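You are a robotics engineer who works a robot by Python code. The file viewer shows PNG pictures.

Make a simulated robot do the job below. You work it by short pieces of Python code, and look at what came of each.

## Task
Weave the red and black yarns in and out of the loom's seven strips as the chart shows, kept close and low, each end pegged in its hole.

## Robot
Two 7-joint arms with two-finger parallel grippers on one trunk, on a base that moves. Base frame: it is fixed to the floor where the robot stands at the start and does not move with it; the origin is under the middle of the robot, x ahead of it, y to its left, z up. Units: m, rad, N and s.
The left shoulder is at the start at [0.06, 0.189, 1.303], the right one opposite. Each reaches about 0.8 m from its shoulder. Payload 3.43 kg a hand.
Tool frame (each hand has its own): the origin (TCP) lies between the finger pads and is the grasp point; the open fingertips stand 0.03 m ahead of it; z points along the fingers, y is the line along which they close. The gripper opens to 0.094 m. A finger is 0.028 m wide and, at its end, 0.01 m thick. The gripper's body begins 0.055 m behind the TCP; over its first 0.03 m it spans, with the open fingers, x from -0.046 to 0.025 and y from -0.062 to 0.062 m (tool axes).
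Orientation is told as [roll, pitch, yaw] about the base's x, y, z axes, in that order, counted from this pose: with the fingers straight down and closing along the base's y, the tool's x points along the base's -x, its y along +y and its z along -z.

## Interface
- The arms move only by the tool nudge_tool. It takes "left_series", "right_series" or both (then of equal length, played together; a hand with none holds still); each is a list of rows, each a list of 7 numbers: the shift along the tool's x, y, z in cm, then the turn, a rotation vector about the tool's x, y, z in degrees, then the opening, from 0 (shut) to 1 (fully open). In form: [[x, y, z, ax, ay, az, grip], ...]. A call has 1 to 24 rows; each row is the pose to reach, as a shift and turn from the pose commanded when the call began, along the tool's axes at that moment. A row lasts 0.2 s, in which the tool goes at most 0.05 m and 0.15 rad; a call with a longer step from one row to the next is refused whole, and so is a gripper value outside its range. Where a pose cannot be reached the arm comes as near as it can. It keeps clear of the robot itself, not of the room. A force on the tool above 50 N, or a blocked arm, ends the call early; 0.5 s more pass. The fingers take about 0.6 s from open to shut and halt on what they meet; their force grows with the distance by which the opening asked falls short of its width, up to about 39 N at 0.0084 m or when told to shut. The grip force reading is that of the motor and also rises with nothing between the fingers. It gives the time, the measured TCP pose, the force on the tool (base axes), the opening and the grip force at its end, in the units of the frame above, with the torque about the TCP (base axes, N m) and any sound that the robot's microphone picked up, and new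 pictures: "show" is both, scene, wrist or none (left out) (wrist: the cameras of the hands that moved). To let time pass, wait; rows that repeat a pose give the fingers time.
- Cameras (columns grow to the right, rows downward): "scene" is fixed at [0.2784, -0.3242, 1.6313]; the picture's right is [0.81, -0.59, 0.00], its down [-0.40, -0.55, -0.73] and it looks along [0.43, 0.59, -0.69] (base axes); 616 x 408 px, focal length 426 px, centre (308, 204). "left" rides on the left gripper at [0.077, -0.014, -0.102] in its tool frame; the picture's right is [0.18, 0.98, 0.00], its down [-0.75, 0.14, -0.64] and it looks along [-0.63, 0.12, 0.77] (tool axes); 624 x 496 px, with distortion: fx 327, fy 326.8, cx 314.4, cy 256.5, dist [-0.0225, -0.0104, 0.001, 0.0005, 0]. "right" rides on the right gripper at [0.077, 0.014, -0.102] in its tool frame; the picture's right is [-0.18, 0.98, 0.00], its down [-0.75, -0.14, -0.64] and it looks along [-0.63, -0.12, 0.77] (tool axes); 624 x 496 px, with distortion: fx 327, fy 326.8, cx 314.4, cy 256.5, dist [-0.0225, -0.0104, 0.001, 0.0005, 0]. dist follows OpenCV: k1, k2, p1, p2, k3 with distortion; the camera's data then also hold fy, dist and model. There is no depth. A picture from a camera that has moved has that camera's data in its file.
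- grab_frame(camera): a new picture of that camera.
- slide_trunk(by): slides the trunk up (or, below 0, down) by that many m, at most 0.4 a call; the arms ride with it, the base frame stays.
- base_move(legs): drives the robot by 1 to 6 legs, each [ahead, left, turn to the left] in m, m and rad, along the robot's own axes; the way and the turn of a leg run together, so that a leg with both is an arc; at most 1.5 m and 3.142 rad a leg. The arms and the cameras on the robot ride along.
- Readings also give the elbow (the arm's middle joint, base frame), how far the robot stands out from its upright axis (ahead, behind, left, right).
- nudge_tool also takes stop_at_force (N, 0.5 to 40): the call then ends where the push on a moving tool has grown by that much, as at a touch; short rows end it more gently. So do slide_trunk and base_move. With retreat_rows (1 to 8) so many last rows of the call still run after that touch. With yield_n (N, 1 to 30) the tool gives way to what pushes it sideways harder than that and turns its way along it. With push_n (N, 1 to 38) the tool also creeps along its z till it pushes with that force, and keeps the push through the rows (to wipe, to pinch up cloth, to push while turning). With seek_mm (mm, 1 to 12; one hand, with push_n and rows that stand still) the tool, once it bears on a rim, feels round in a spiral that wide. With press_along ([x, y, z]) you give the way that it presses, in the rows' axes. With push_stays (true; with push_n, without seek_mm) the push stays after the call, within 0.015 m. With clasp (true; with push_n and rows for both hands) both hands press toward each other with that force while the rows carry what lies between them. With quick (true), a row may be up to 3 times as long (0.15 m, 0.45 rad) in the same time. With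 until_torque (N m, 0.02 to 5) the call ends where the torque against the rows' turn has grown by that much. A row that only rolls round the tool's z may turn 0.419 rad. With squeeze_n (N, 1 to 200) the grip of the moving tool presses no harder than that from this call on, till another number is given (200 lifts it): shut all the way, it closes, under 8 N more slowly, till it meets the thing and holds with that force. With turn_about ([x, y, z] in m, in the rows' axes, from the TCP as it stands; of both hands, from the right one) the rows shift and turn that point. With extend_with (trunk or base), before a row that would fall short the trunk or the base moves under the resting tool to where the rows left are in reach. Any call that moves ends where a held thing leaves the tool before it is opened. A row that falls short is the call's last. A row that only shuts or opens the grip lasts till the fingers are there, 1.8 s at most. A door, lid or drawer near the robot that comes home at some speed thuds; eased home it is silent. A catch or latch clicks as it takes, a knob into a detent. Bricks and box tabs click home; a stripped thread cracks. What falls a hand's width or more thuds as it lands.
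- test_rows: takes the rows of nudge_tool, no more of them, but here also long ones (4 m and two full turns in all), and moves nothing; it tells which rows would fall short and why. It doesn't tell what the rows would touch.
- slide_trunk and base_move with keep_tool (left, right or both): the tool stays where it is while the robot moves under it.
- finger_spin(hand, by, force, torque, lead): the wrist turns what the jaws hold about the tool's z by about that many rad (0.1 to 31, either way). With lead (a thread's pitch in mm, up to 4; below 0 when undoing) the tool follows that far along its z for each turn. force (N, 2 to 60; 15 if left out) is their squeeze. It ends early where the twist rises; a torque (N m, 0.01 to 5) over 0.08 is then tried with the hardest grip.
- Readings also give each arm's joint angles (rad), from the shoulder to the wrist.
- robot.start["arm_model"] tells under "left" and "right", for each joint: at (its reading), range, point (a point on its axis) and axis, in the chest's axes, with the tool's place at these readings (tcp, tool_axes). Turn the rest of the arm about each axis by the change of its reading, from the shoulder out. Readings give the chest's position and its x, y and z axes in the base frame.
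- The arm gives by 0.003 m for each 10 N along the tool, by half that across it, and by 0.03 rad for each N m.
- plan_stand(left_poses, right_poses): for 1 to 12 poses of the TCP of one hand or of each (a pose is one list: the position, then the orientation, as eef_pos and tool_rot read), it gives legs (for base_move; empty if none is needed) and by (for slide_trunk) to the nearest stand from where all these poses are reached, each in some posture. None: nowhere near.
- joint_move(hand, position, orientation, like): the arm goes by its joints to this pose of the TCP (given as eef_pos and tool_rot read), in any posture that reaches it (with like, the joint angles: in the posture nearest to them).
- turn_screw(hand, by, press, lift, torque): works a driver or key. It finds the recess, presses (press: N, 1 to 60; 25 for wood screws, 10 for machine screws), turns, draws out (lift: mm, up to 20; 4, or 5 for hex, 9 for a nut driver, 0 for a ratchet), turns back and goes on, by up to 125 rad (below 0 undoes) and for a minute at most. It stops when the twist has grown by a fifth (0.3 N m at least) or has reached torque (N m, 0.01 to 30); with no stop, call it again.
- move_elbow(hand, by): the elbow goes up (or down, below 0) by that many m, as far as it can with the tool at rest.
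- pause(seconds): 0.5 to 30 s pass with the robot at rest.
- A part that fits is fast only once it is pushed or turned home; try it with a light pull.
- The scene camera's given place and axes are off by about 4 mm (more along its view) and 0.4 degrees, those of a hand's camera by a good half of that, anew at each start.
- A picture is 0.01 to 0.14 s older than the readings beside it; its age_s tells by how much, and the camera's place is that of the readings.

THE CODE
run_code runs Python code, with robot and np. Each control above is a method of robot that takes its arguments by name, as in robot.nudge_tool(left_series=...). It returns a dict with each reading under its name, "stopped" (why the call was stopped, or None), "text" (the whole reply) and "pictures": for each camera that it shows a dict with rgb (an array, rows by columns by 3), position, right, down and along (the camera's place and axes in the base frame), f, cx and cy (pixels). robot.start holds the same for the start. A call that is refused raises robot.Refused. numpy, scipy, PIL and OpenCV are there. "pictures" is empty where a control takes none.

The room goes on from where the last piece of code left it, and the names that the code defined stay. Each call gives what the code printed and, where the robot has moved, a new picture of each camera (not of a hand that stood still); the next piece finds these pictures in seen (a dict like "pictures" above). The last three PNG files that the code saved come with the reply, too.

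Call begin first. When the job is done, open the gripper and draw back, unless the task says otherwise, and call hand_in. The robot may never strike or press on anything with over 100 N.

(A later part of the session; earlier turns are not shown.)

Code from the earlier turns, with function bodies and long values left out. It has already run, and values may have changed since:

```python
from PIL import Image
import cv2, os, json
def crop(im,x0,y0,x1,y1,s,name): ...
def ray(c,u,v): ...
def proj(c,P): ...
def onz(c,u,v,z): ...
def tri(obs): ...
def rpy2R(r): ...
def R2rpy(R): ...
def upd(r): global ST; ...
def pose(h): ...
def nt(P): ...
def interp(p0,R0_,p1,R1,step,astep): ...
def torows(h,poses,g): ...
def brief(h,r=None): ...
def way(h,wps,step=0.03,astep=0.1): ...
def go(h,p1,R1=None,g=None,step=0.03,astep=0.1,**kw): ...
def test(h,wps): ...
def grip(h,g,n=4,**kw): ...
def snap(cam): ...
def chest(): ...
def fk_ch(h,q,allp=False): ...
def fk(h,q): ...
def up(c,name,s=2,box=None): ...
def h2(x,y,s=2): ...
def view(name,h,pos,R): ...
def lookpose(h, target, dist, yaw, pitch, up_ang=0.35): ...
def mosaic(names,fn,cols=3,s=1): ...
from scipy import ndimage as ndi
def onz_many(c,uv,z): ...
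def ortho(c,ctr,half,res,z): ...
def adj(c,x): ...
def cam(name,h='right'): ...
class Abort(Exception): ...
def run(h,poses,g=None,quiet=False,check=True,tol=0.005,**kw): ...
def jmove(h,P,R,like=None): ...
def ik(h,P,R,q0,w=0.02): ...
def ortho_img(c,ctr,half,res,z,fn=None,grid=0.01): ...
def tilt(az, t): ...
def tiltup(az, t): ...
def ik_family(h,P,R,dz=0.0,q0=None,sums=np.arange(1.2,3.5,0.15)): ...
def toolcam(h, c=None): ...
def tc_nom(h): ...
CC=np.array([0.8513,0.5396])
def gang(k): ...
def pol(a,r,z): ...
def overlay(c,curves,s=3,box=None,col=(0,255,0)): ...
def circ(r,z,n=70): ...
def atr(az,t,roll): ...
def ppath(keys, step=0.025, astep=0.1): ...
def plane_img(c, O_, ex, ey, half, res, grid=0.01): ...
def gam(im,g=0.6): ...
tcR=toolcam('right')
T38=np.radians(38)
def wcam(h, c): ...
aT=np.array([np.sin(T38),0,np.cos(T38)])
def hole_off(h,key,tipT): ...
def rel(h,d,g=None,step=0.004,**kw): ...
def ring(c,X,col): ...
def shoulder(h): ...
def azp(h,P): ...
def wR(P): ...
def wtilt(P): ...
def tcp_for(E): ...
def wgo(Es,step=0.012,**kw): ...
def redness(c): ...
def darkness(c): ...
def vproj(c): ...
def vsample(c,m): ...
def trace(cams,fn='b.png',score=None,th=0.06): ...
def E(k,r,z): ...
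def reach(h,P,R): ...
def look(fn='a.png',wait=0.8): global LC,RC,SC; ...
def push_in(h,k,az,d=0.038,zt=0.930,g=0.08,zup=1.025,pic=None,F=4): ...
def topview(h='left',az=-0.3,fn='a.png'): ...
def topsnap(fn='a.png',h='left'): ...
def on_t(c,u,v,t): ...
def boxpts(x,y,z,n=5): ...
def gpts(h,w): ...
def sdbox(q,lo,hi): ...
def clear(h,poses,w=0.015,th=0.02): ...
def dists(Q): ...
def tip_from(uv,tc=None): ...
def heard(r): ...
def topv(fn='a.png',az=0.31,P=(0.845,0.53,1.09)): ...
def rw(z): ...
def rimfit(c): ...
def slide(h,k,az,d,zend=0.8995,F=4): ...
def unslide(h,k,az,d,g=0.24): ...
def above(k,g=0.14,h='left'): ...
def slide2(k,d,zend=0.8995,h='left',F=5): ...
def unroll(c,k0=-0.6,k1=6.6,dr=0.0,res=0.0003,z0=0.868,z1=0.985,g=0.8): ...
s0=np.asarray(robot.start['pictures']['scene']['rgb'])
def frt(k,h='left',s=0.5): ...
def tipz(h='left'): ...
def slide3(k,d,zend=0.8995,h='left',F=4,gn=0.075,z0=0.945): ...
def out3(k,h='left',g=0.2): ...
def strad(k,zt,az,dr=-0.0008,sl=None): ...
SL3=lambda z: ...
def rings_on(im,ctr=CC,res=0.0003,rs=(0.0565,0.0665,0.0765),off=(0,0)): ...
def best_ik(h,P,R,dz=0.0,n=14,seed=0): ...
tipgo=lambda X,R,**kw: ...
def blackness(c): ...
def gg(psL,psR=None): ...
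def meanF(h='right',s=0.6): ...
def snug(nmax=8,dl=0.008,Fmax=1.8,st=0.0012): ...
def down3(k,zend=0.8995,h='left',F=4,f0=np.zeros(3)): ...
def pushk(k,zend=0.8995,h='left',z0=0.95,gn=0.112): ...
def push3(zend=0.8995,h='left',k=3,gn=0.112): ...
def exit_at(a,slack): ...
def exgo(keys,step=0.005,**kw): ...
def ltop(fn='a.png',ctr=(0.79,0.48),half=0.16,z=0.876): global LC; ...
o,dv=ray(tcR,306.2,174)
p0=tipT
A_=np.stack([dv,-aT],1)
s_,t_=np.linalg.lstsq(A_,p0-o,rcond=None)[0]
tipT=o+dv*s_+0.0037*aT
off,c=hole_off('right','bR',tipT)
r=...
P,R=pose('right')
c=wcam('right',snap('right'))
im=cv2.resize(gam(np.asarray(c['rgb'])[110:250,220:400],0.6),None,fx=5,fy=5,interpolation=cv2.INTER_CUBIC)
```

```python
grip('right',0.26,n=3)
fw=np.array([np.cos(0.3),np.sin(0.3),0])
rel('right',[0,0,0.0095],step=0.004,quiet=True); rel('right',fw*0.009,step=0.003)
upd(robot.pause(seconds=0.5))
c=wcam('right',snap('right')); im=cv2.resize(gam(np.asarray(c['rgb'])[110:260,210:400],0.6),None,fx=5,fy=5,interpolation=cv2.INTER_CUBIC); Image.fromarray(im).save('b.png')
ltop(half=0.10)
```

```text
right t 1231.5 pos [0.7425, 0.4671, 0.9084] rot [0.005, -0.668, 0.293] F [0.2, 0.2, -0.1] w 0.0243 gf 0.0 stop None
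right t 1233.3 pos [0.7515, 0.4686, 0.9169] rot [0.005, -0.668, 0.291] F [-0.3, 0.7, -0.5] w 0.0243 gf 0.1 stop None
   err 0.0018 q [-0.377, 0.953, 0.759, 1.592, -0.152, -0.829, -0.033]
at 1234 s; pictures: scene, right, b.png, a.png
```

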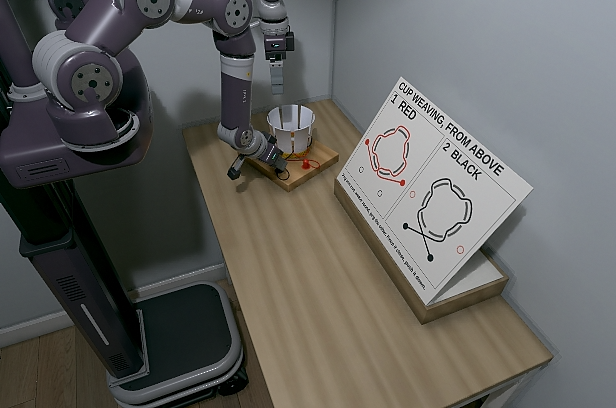

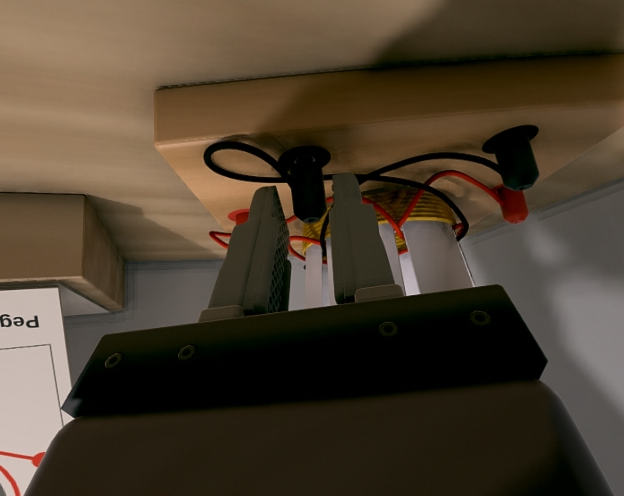

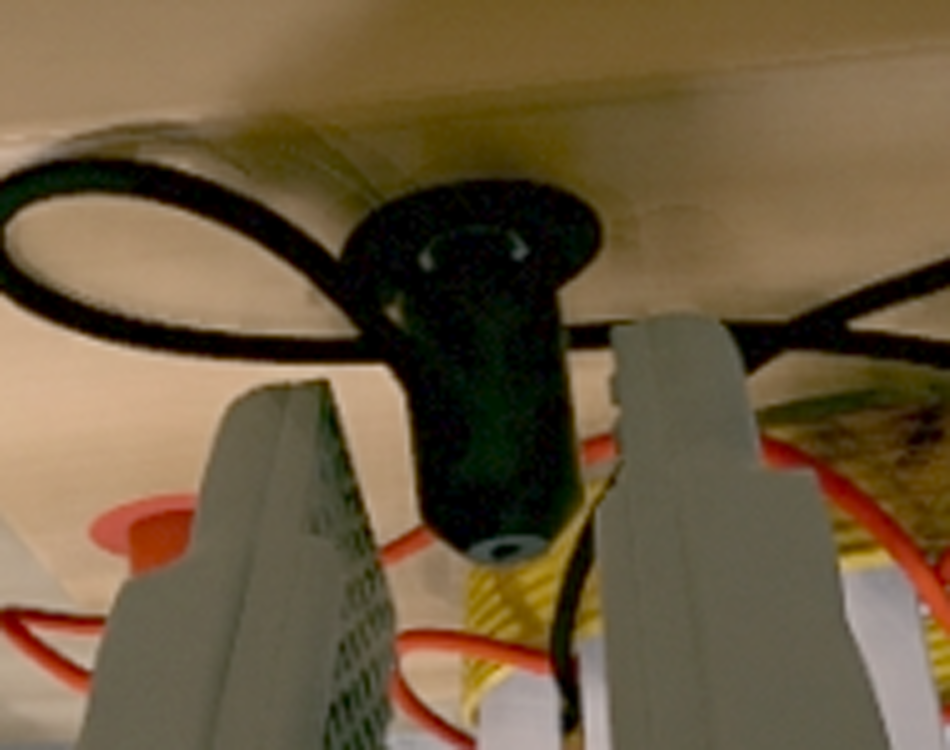

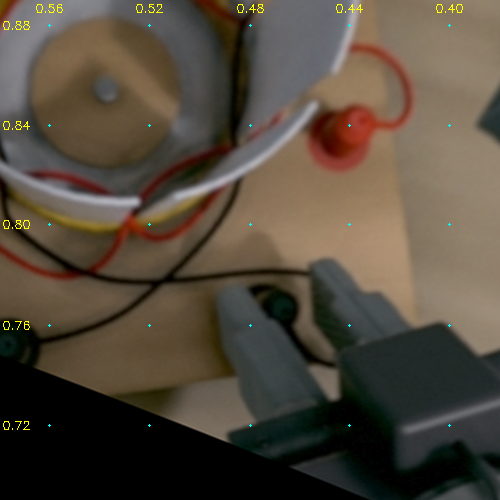

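```python
grip('right',0.0,n=3)
r=rel('right',[0,0,-0.0105],step=0.0015,stop_at_force=18); print(heard(r))
c=wcam('right',snap('right')); im=cv2.resize(gam(np.asarray(c['rgb'])[110:260,210:400],0.6),None,fx=5,fy=5,interpolation=cv2.INTER_CUBIC); Image.fromarray(im).save('b.png')
```

```text
right t 1235.8 pos [0.7515, 0.4684, 0.9169] rot [0.005, -0.664, 0.291] F [-1.0, -0.7, -1.1] w 0.0142 gf 39.2 stop None
right t 1237.5 pos [0.7514, 0.4682, 0.911] rot [0.003, -0.677, 0.292] F [-0.1, -0.9, 15.7] w 0.0142 gf 39.4 stop None
   err 0.0046 q [-0.379, 0.979, 0.763, 1.567, -0.147, -0.845, -0.037]
['heard: snap']
at 1238 s; pictures: scene, right, b.png
```

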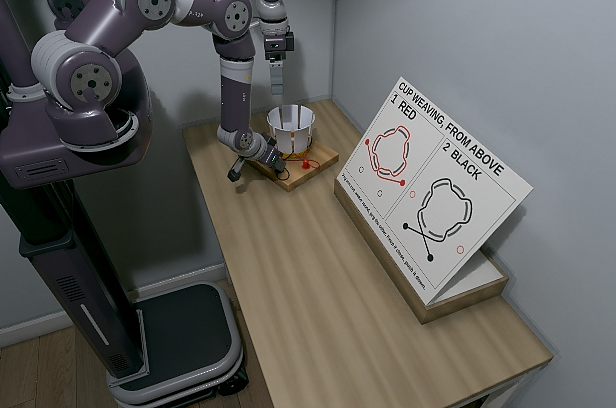

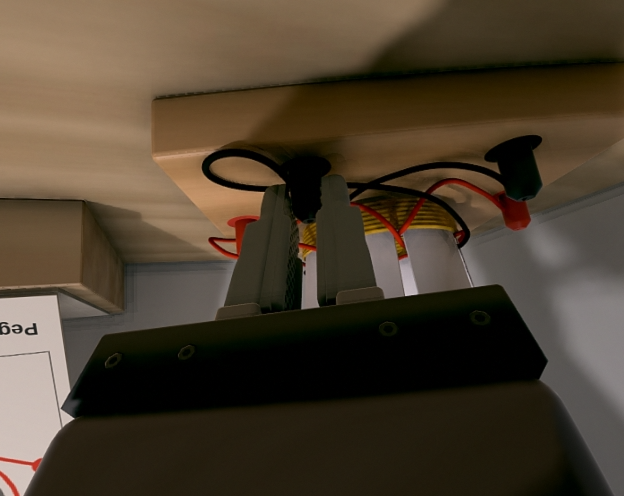

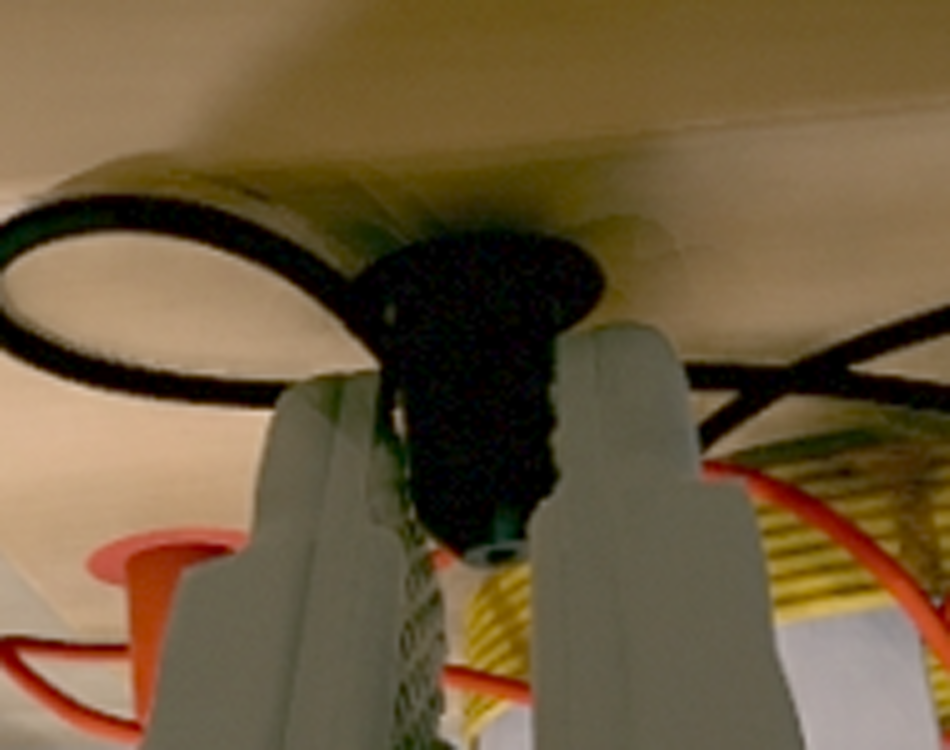

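```python
rel('right',[0,0,0.001],step=0.002,quiet=True,check=False)
grip('right',0.28,n=3)
P,R=pose('right'); go('right',P-R[:,2]*0.05+[0,0,0.005],R,step=0.006,quiet=True)
go('right',[0.70,0.47,0.985],tilt(0.42,0.72),g=1.0,step=0.012,quiet=True)
upd(robot.pause(seconds=1.0))
RC=wcam('right',snap('right')); im=cv2.resize(gam(np.asarray(RC['rgb'])[0:260,110:510][::-1,::-1],0.75),None,fx=3,fy=3,interpolation=cv2.INTER_CUBIC); Image.fromarray(im).save('b.png')
ltop(ctr=(0.83,0.52),half=0.15,z=0.895)
```

```text
right t 1239.2 pos [0.7516, 0.4686, 0.9113] rot [0.004, -0.676, 0.29] F [-0.3, 0.6, -0.8] w 0.0265 gf 0.0 stop None
right t 1241.5 pos [0.72, 0.4617, 0.95] rot [-0.002, -0.666, 0.303] F [-0.2, -0.8, -0.4] w 0.0265 gf 0.1 stop None
   err 0.0060 q [-0.358, 0.805, 0.82, 1.754, -0.157, -0.901, -0.065]
at 1244 s; pictures: scene, right, b.png, a.png
```

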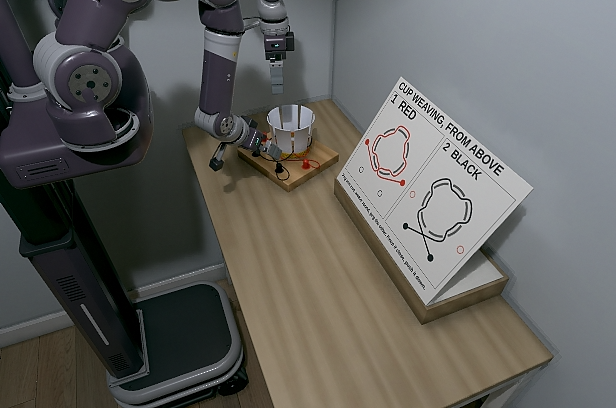

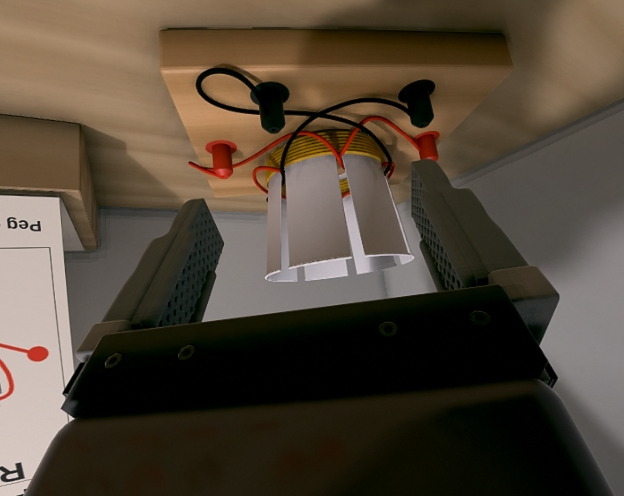

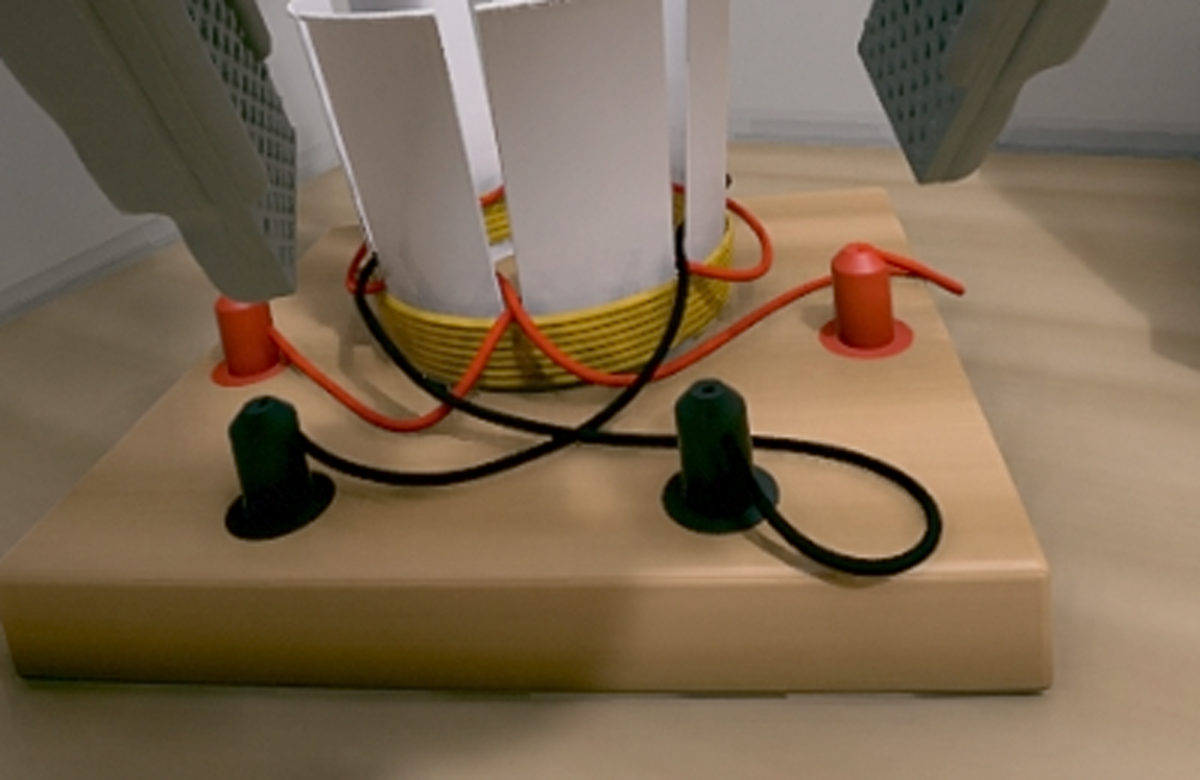

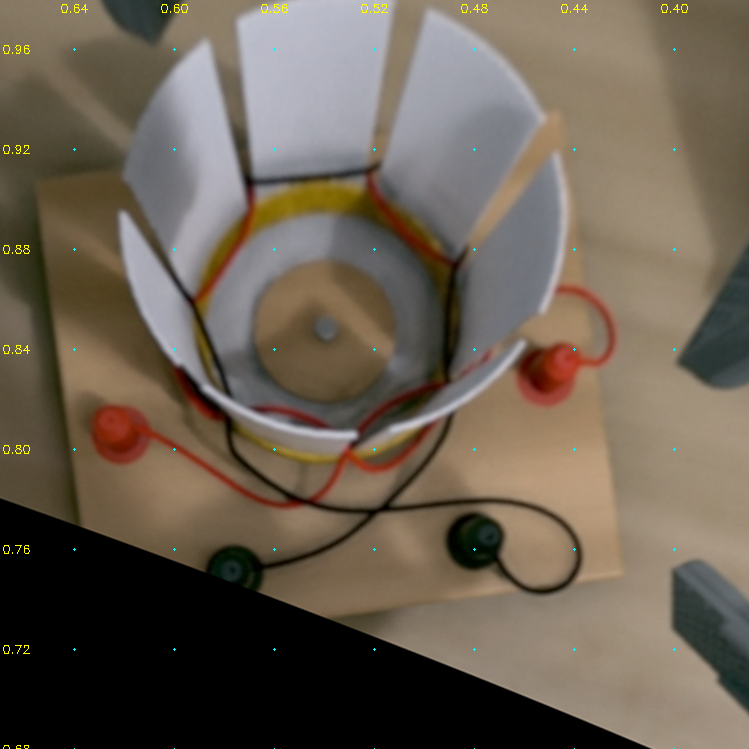

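```python
def shot(h):
    upd(robot.pause(seconds=0.5)); c=wcam(h,snap(h)); d,s=rimfit(c); c['position']=c['position']-d; print(h,'rimfit',d,round(s)); return c
VW=[shot('left'),shot('right')]
# right hand: view from the front right, higher up
go('right',[0.72,0.42,1.03],tilt(0.7,0.72),step=0.015,quiet=True)
go('right',[0.76,0.405,1.06],tilt(1.0,0.6),step=0.015,astep=0.06,quiet=True); VW.append(shot('right'))
go('left',[0.875,0.53,1.09],tilt(0.3,0.0),step=0.015,quiet=True); VW.append(shot('left'))
go('left',[0.90,0.60,1.08],tilt(-0.9,0.1),step=0.015,quiet=True); VW.append(shot('left'))
def crop(c,s=2.2,hw=140):
    u_,v_=proj(c,[CC[0],CC[1],0.915])[0]; u_=int(np.clip(u_,hw,624-hw)); v_=int(np.clip(v_,hw,496-hw))
    return cv2.resize(gam(np.asarray(c['rgb'])[v_-hw:v_+hw,u_-hw:u_+hw][::-1,::-1],0.8),None,fx=s,fy=s,interpolation=cv2.INTER_CUBIC)
Image.fromarray(np.hstack([crop(c) for c in VW[2:]])).save('a.png')
```

```text
left rimfit [ 0.0015  0.0005 -0.002 ] 3925
right rimfit [ 0.0035  0.     -0.001 ] 1171
right rimfit [0.002  0.0015 0.    ] 2614
left rimfit [ 0.002  0.001 -0.001] 3301
left rimfit [ 0.     0.001 -0.002] 4032
at 1256 s; pictures: scene, right, left, a.png
```

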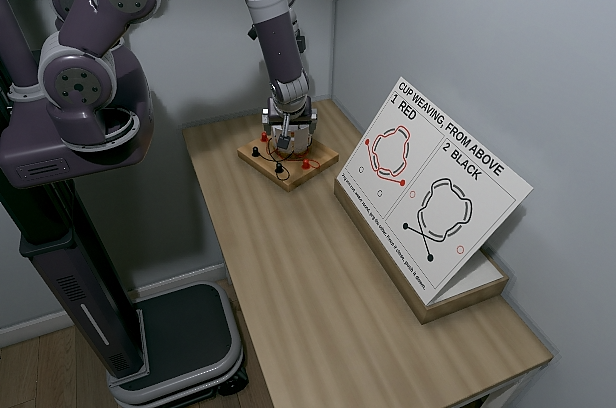

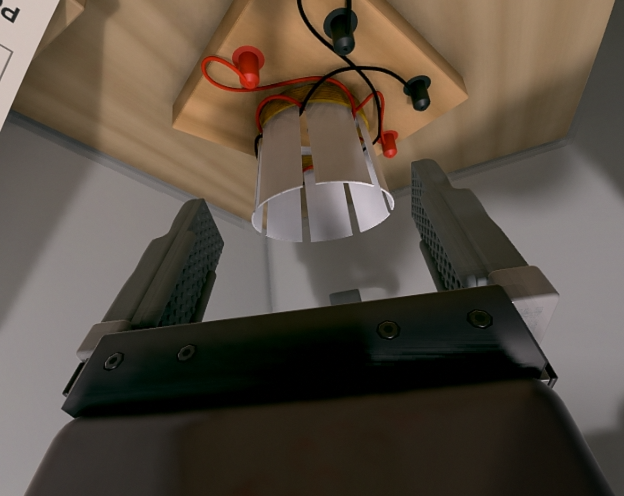

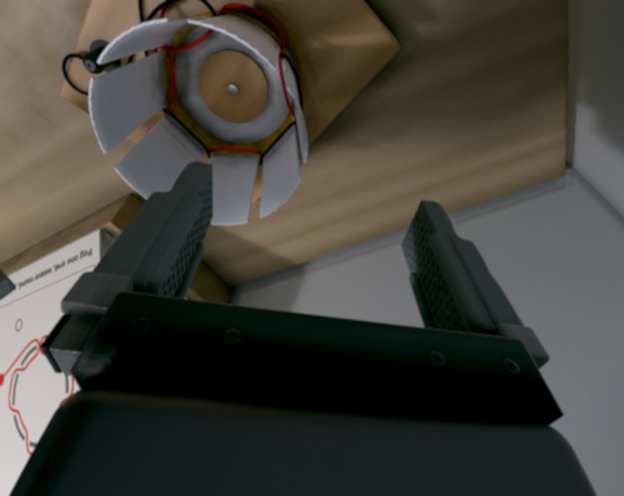

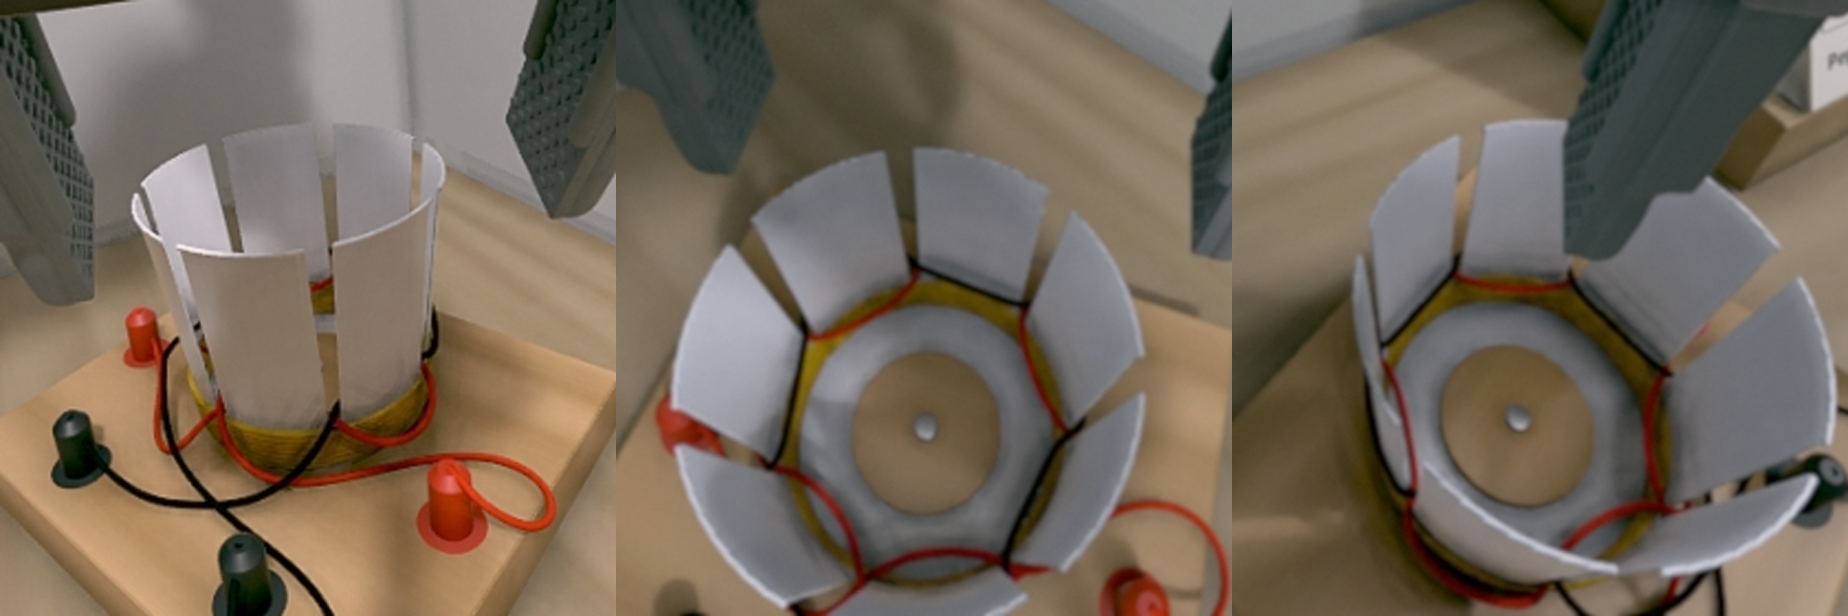

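```python
def redm(c):
    f=np.asarray(c['rgb']).astype(np.float32); return np.clip((f[...,0]-f[...,1])/(f[...,0]+f[...,1]+15)-0.25,0,1)*((f[...,1]-f[...,2])<0.35*f[...,0])
def visible(c,P):
    # is the ray from the camera to P blocked by the cup's wall (slits ignored)?
    o=np.array(c['position']); s=np.linspace(0.02,0.6,90)[None,:,None]; Q=P[:,None,:]+(o-P)[:,None,:]*s
    Q=np.concatenate([P[:,None,:],Q],1); r_=np.linalg.norm(Q[...,:2]-CC[:2],axis=2)-rw(Q[...,2]); cr=(r_[:,1:]*r_[:,:-1]<0)&(Q[:,1:,2]<0.98)
    return ~cr.any(1)
def spanpt(k,side,views,m=redm):
    rr=np.arange(0.036,0.054,0.0005) if side<0 else np.arange(0.058,0.09,0.0005); zz=np.arange(0.872,0.925,0.0005)
    R_,Z_=np.meshgrid(rr,zz); a=gang(k); P=np.stack([CC[0]+R_*np.cos(a),CC[1]+R_*np.sin(a),Z_],-1).reshape(-1,3); S=[]
    for c in views:
        uv=proj(c,P); v=ndi.map_coordinates(cv2.GaussianBlur(m(c),(0,0),0.8),[uv[:,1],uv[:,0]],order=1); S.append(v*visible(c,P))
    S=np.sort(np.array(S),0); sc=S[-2]+(S[-3] if len(S)>2 else 0)+(S[-4] if len(S)>3 else 0); i=sc.argmax()
    return round((R_.ravel()[i]-rw(Z_.ravel()[i]))*1000,1),round(Z_.ravel()[i],4),round(float(sc[i]),2)
for s_,side in ((1,-1),(2,1),(3,-1),(4,1),(5,-1),(6,1),(7,-1)):
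    print('red S%d'%s_,[spanpt(s_-0.5+dk,side,VW) for dk in (-0.12,0,0.12)])
```

```text
red S1 [(np.float64(-12.0), np.float64(0.8975), 0.55), (np.float64(-12.3), np.float64(0.8955), 0.57), (np.float64(-11.7), np.float64(0.895), 0.53)]
red S2 [(np.float64(34.1), np.float64(0.872), 0.96), (np.float64(36.1), np.float64(0.872), 0.42), (np.float64(5.4), np.float64(0.878), 0.32)]
red S3 [(np.float64(-10.1), np.float64(0.894), 0.55), (np.float64(-11.4), np.float64(0.8965), 0.53), (np.float64(-11.0), np.float64(0.8975), 0.48)]
red S4 [(np.float64(4.6), np.float64(0.872), 0.0), (np.float64(4.6), np.float64(0.872), 0.0), (np.float64(4.6), np.float64(0.872), 0.0)]
red S5 [(np.float64(-9.7), np.float64(0.895), 0.24), (np.float64(-9.6), np.float64(0.8945), 0.2), (np.float64(-9.2), np.float64(0.895), 0.2)]
red S6 [(np.float64(9.3), np.float64(0.891), 0.34), (np.float64(8.7), np.float64(0.892), 0.71), (np.float64(7.4), np.float64(0.894), 0.73)]
red S7 [(np.float64(-13.5), np.float64(0.9015), 0.41), (np.float64(-13.7), np.float64(0.899), 0.5), (np.float64(-12.9), np.float64(0.901), 0.52)]
at 1256 s; pictures: none, as the robot has not moved
```

```python
P1=np.array([0.70,0.36,1.10]); go('right',[0.72,0.385,1.08],tilt(0.6,0.65),step=0.02,astep=0.06,quiet=True); go('right',P1,tilt(azp('right',P1),0.7),step=0.02,astep=0.06)
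keys=[[*pose('left')[0],-0.9,0.1,0],[0.905,0.58,1.08,-1.6,0.0,0],[0.915,0.55,1.07,-2.75,0.0,0]]
ps=ppath(keys,step=0.02,astep=0.12); clear('left',ps,w=0.094,th=0.06)
run('left',ps); cb=shot('left'); VW.append(cb)
Image.fromarray(crop(cb,3.2,150)).save('a.png'); Image.fromarray(unroll(cb,1.4,5.6,dr=0.002)).save('b.png')
```

```text
right t 1260.4 pos [0.7003, 0.3614, 1.0986] rot [0.007, -0.697, -0.113] F [1.4, 0.4, 0.1] w 0.094 gf 0.1 stop None
   err 0.0020 q [-0.143, 0.216, 0.78, 2.183, -0.01, -0.738, 0.007]
clearances {}
left t 1264.3 pos [0.9158, 0.5509, 1.0701] rot [0.003, -0.003, -2.761] F [0.1, 0.0, 0.2] w 0.094 gf 0.1 stop None
   err 0.0012 q [-0.173, 0.963, 0.178, 1.206, 0.005, 0.794, -2.334]
left rimfit [ 0.0005  0.001  -0.002 ] 3480
at 1265 s; pictures: scene, right, left, a.png, b.png
```

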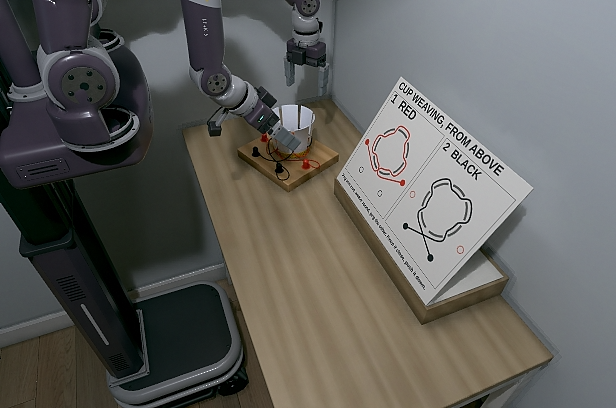

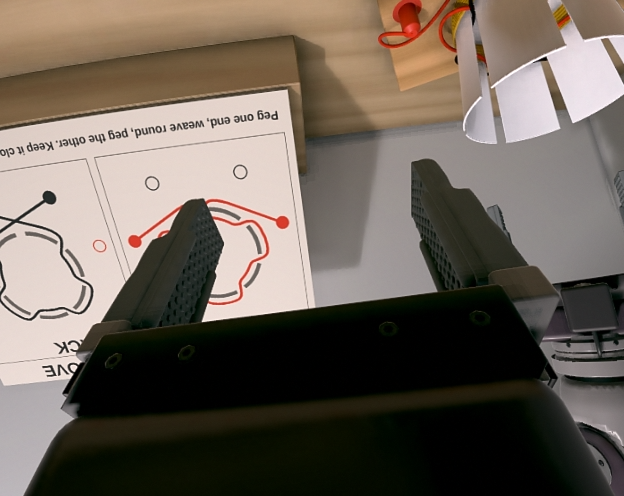

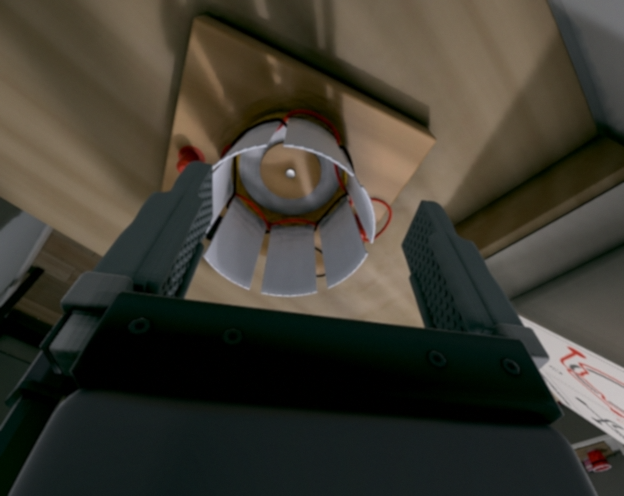

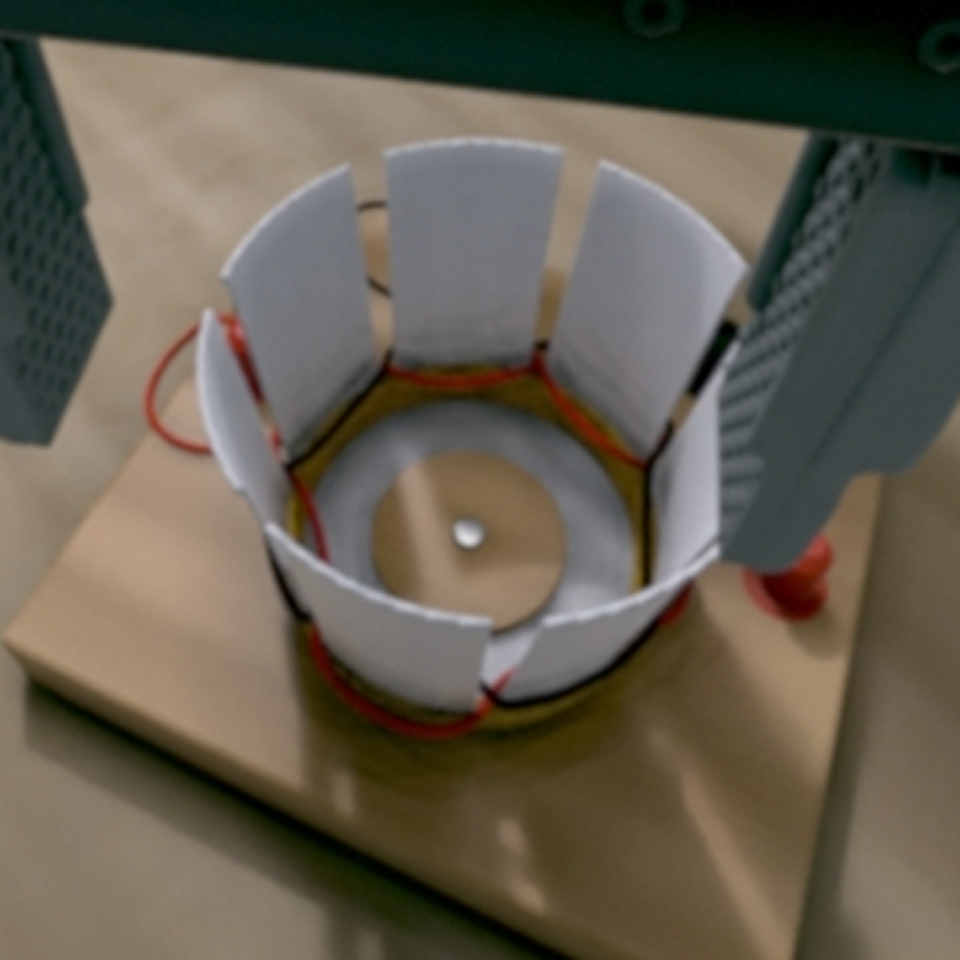

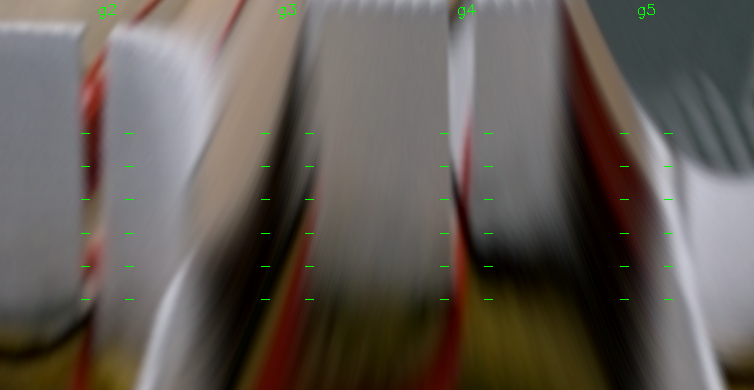

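```python
keys=[[*pose('left')[0],-2.75,0,0],[0.89,0.57,1.12,-1.5,0.0,0],[0.84,0.60,1.15,-0.4,0.0,0]]
ps=ppath(keys,step=0.02,astep=0.12); run('left',ps,g=1.0,quiet=True)
P0,_=pose('right'); P1=np.array([0.62,0.27,1.12]); ps=[]
for s in np.linspace(0,1,13)[1:]:
    p=P0+(P1-P0)*s; ps.append((p,tilt(azp('right',p),0.7*(1-s))))
run('right',ps,g=1.0,quiet=True)
upd(robot.slide_trunk(by=0.08))
P0,_=pose('left'); P1=np.array([0.76,0.66,1.24]); ps=[]
for s in np.linspace(0,1,9)[1:]:
    p=P0+(P1-P0)*s; ps.append((p,tilt(azp('left',p),0.0)))
clear('left',ps,w=0.094,th=0.08); run('left',ps,quiet=True)
r=upd(robot.pause(seconds=8)); print(heard(r)); brief('left'); brief('right')
s1=np.mean([np.asarray(snap('scene')['rgb']).astype(np.float32) for i in range(4)],0).astype(np.uint8)
box=(225,95,355,205); f=lambda s:cv2.resize(s[box[1]:box[3],box[0]:box[2]],None,fx=6,fy=6,interpolation=cv2.INTER_CUBIC)
Image.fromarray(np.hstack([f(s0),f(s1)])).save('final_scene.png')
c=wcam('left',snap('left')); Image.fromarray(crop(c,4,110)).save('final_top.png')
```

```text
clearances {}
[]
left t 1283.8 pos [0.7594, 0.6597, 1.2383] rot [-0.002, -0.003, -0.325] F [0.3, -0.5, 0.4] w 0.094 gf 0.1 stop None
right t 1283.8 pos [0.6203, 0.2712, 1.2018] rot [-0.003, 0.003, -0.456] F [-0.9, 0.0, -0.2] w 0.094 gf 0.0 stop None
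at 1284 s; pictures: scene, right, left, final_scene.png, final_top.png
```

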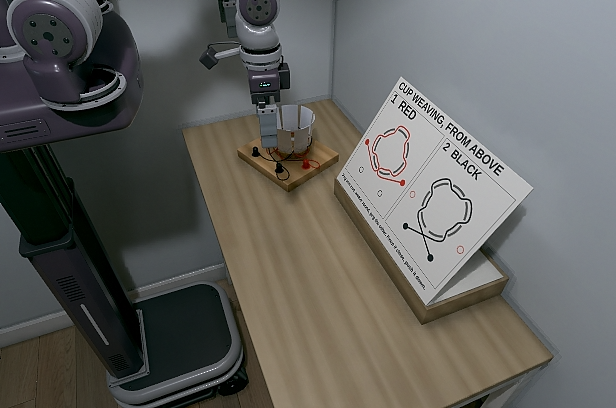

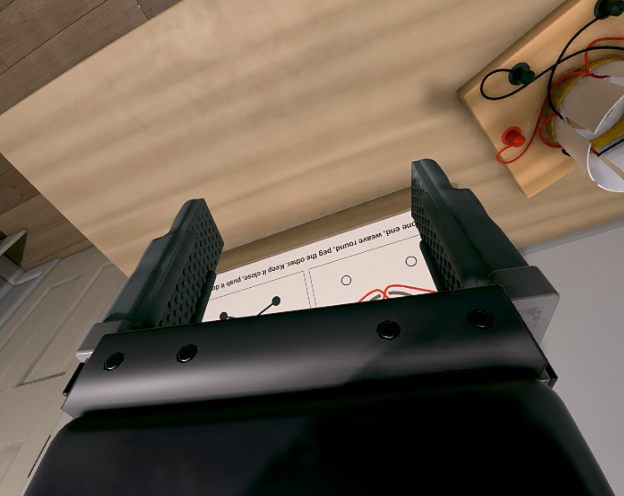

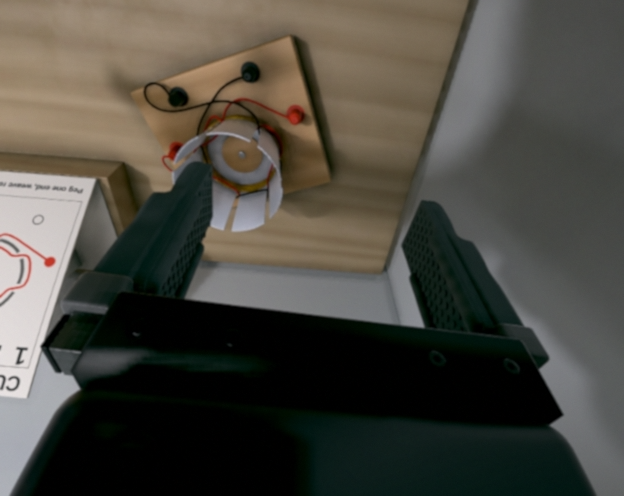

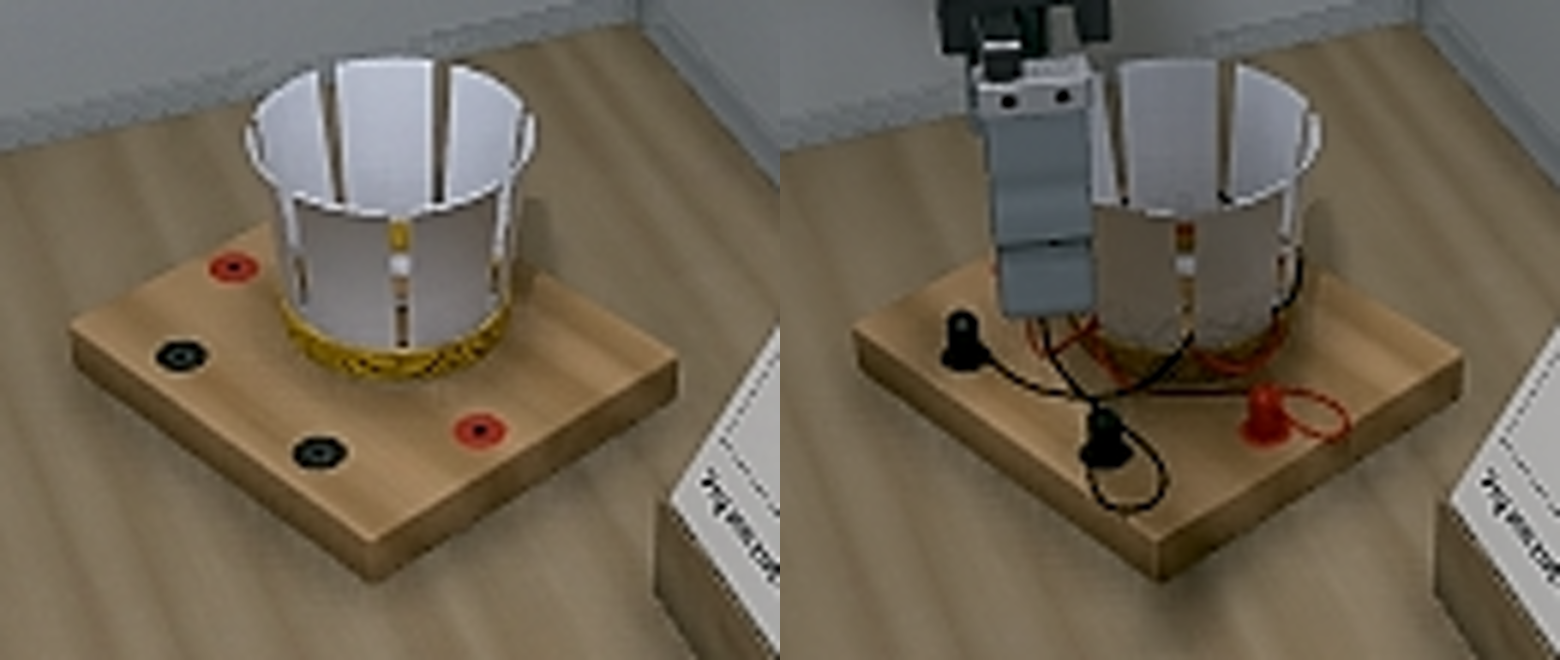

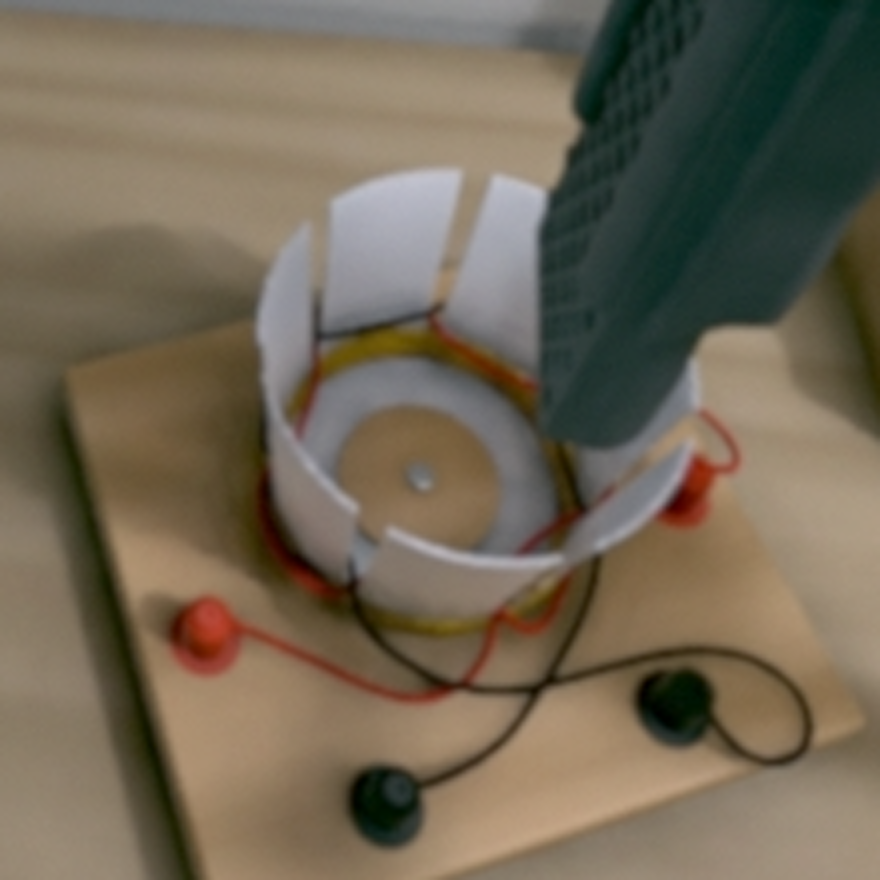

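Request:
hand_in()

```text
Handed in.
```

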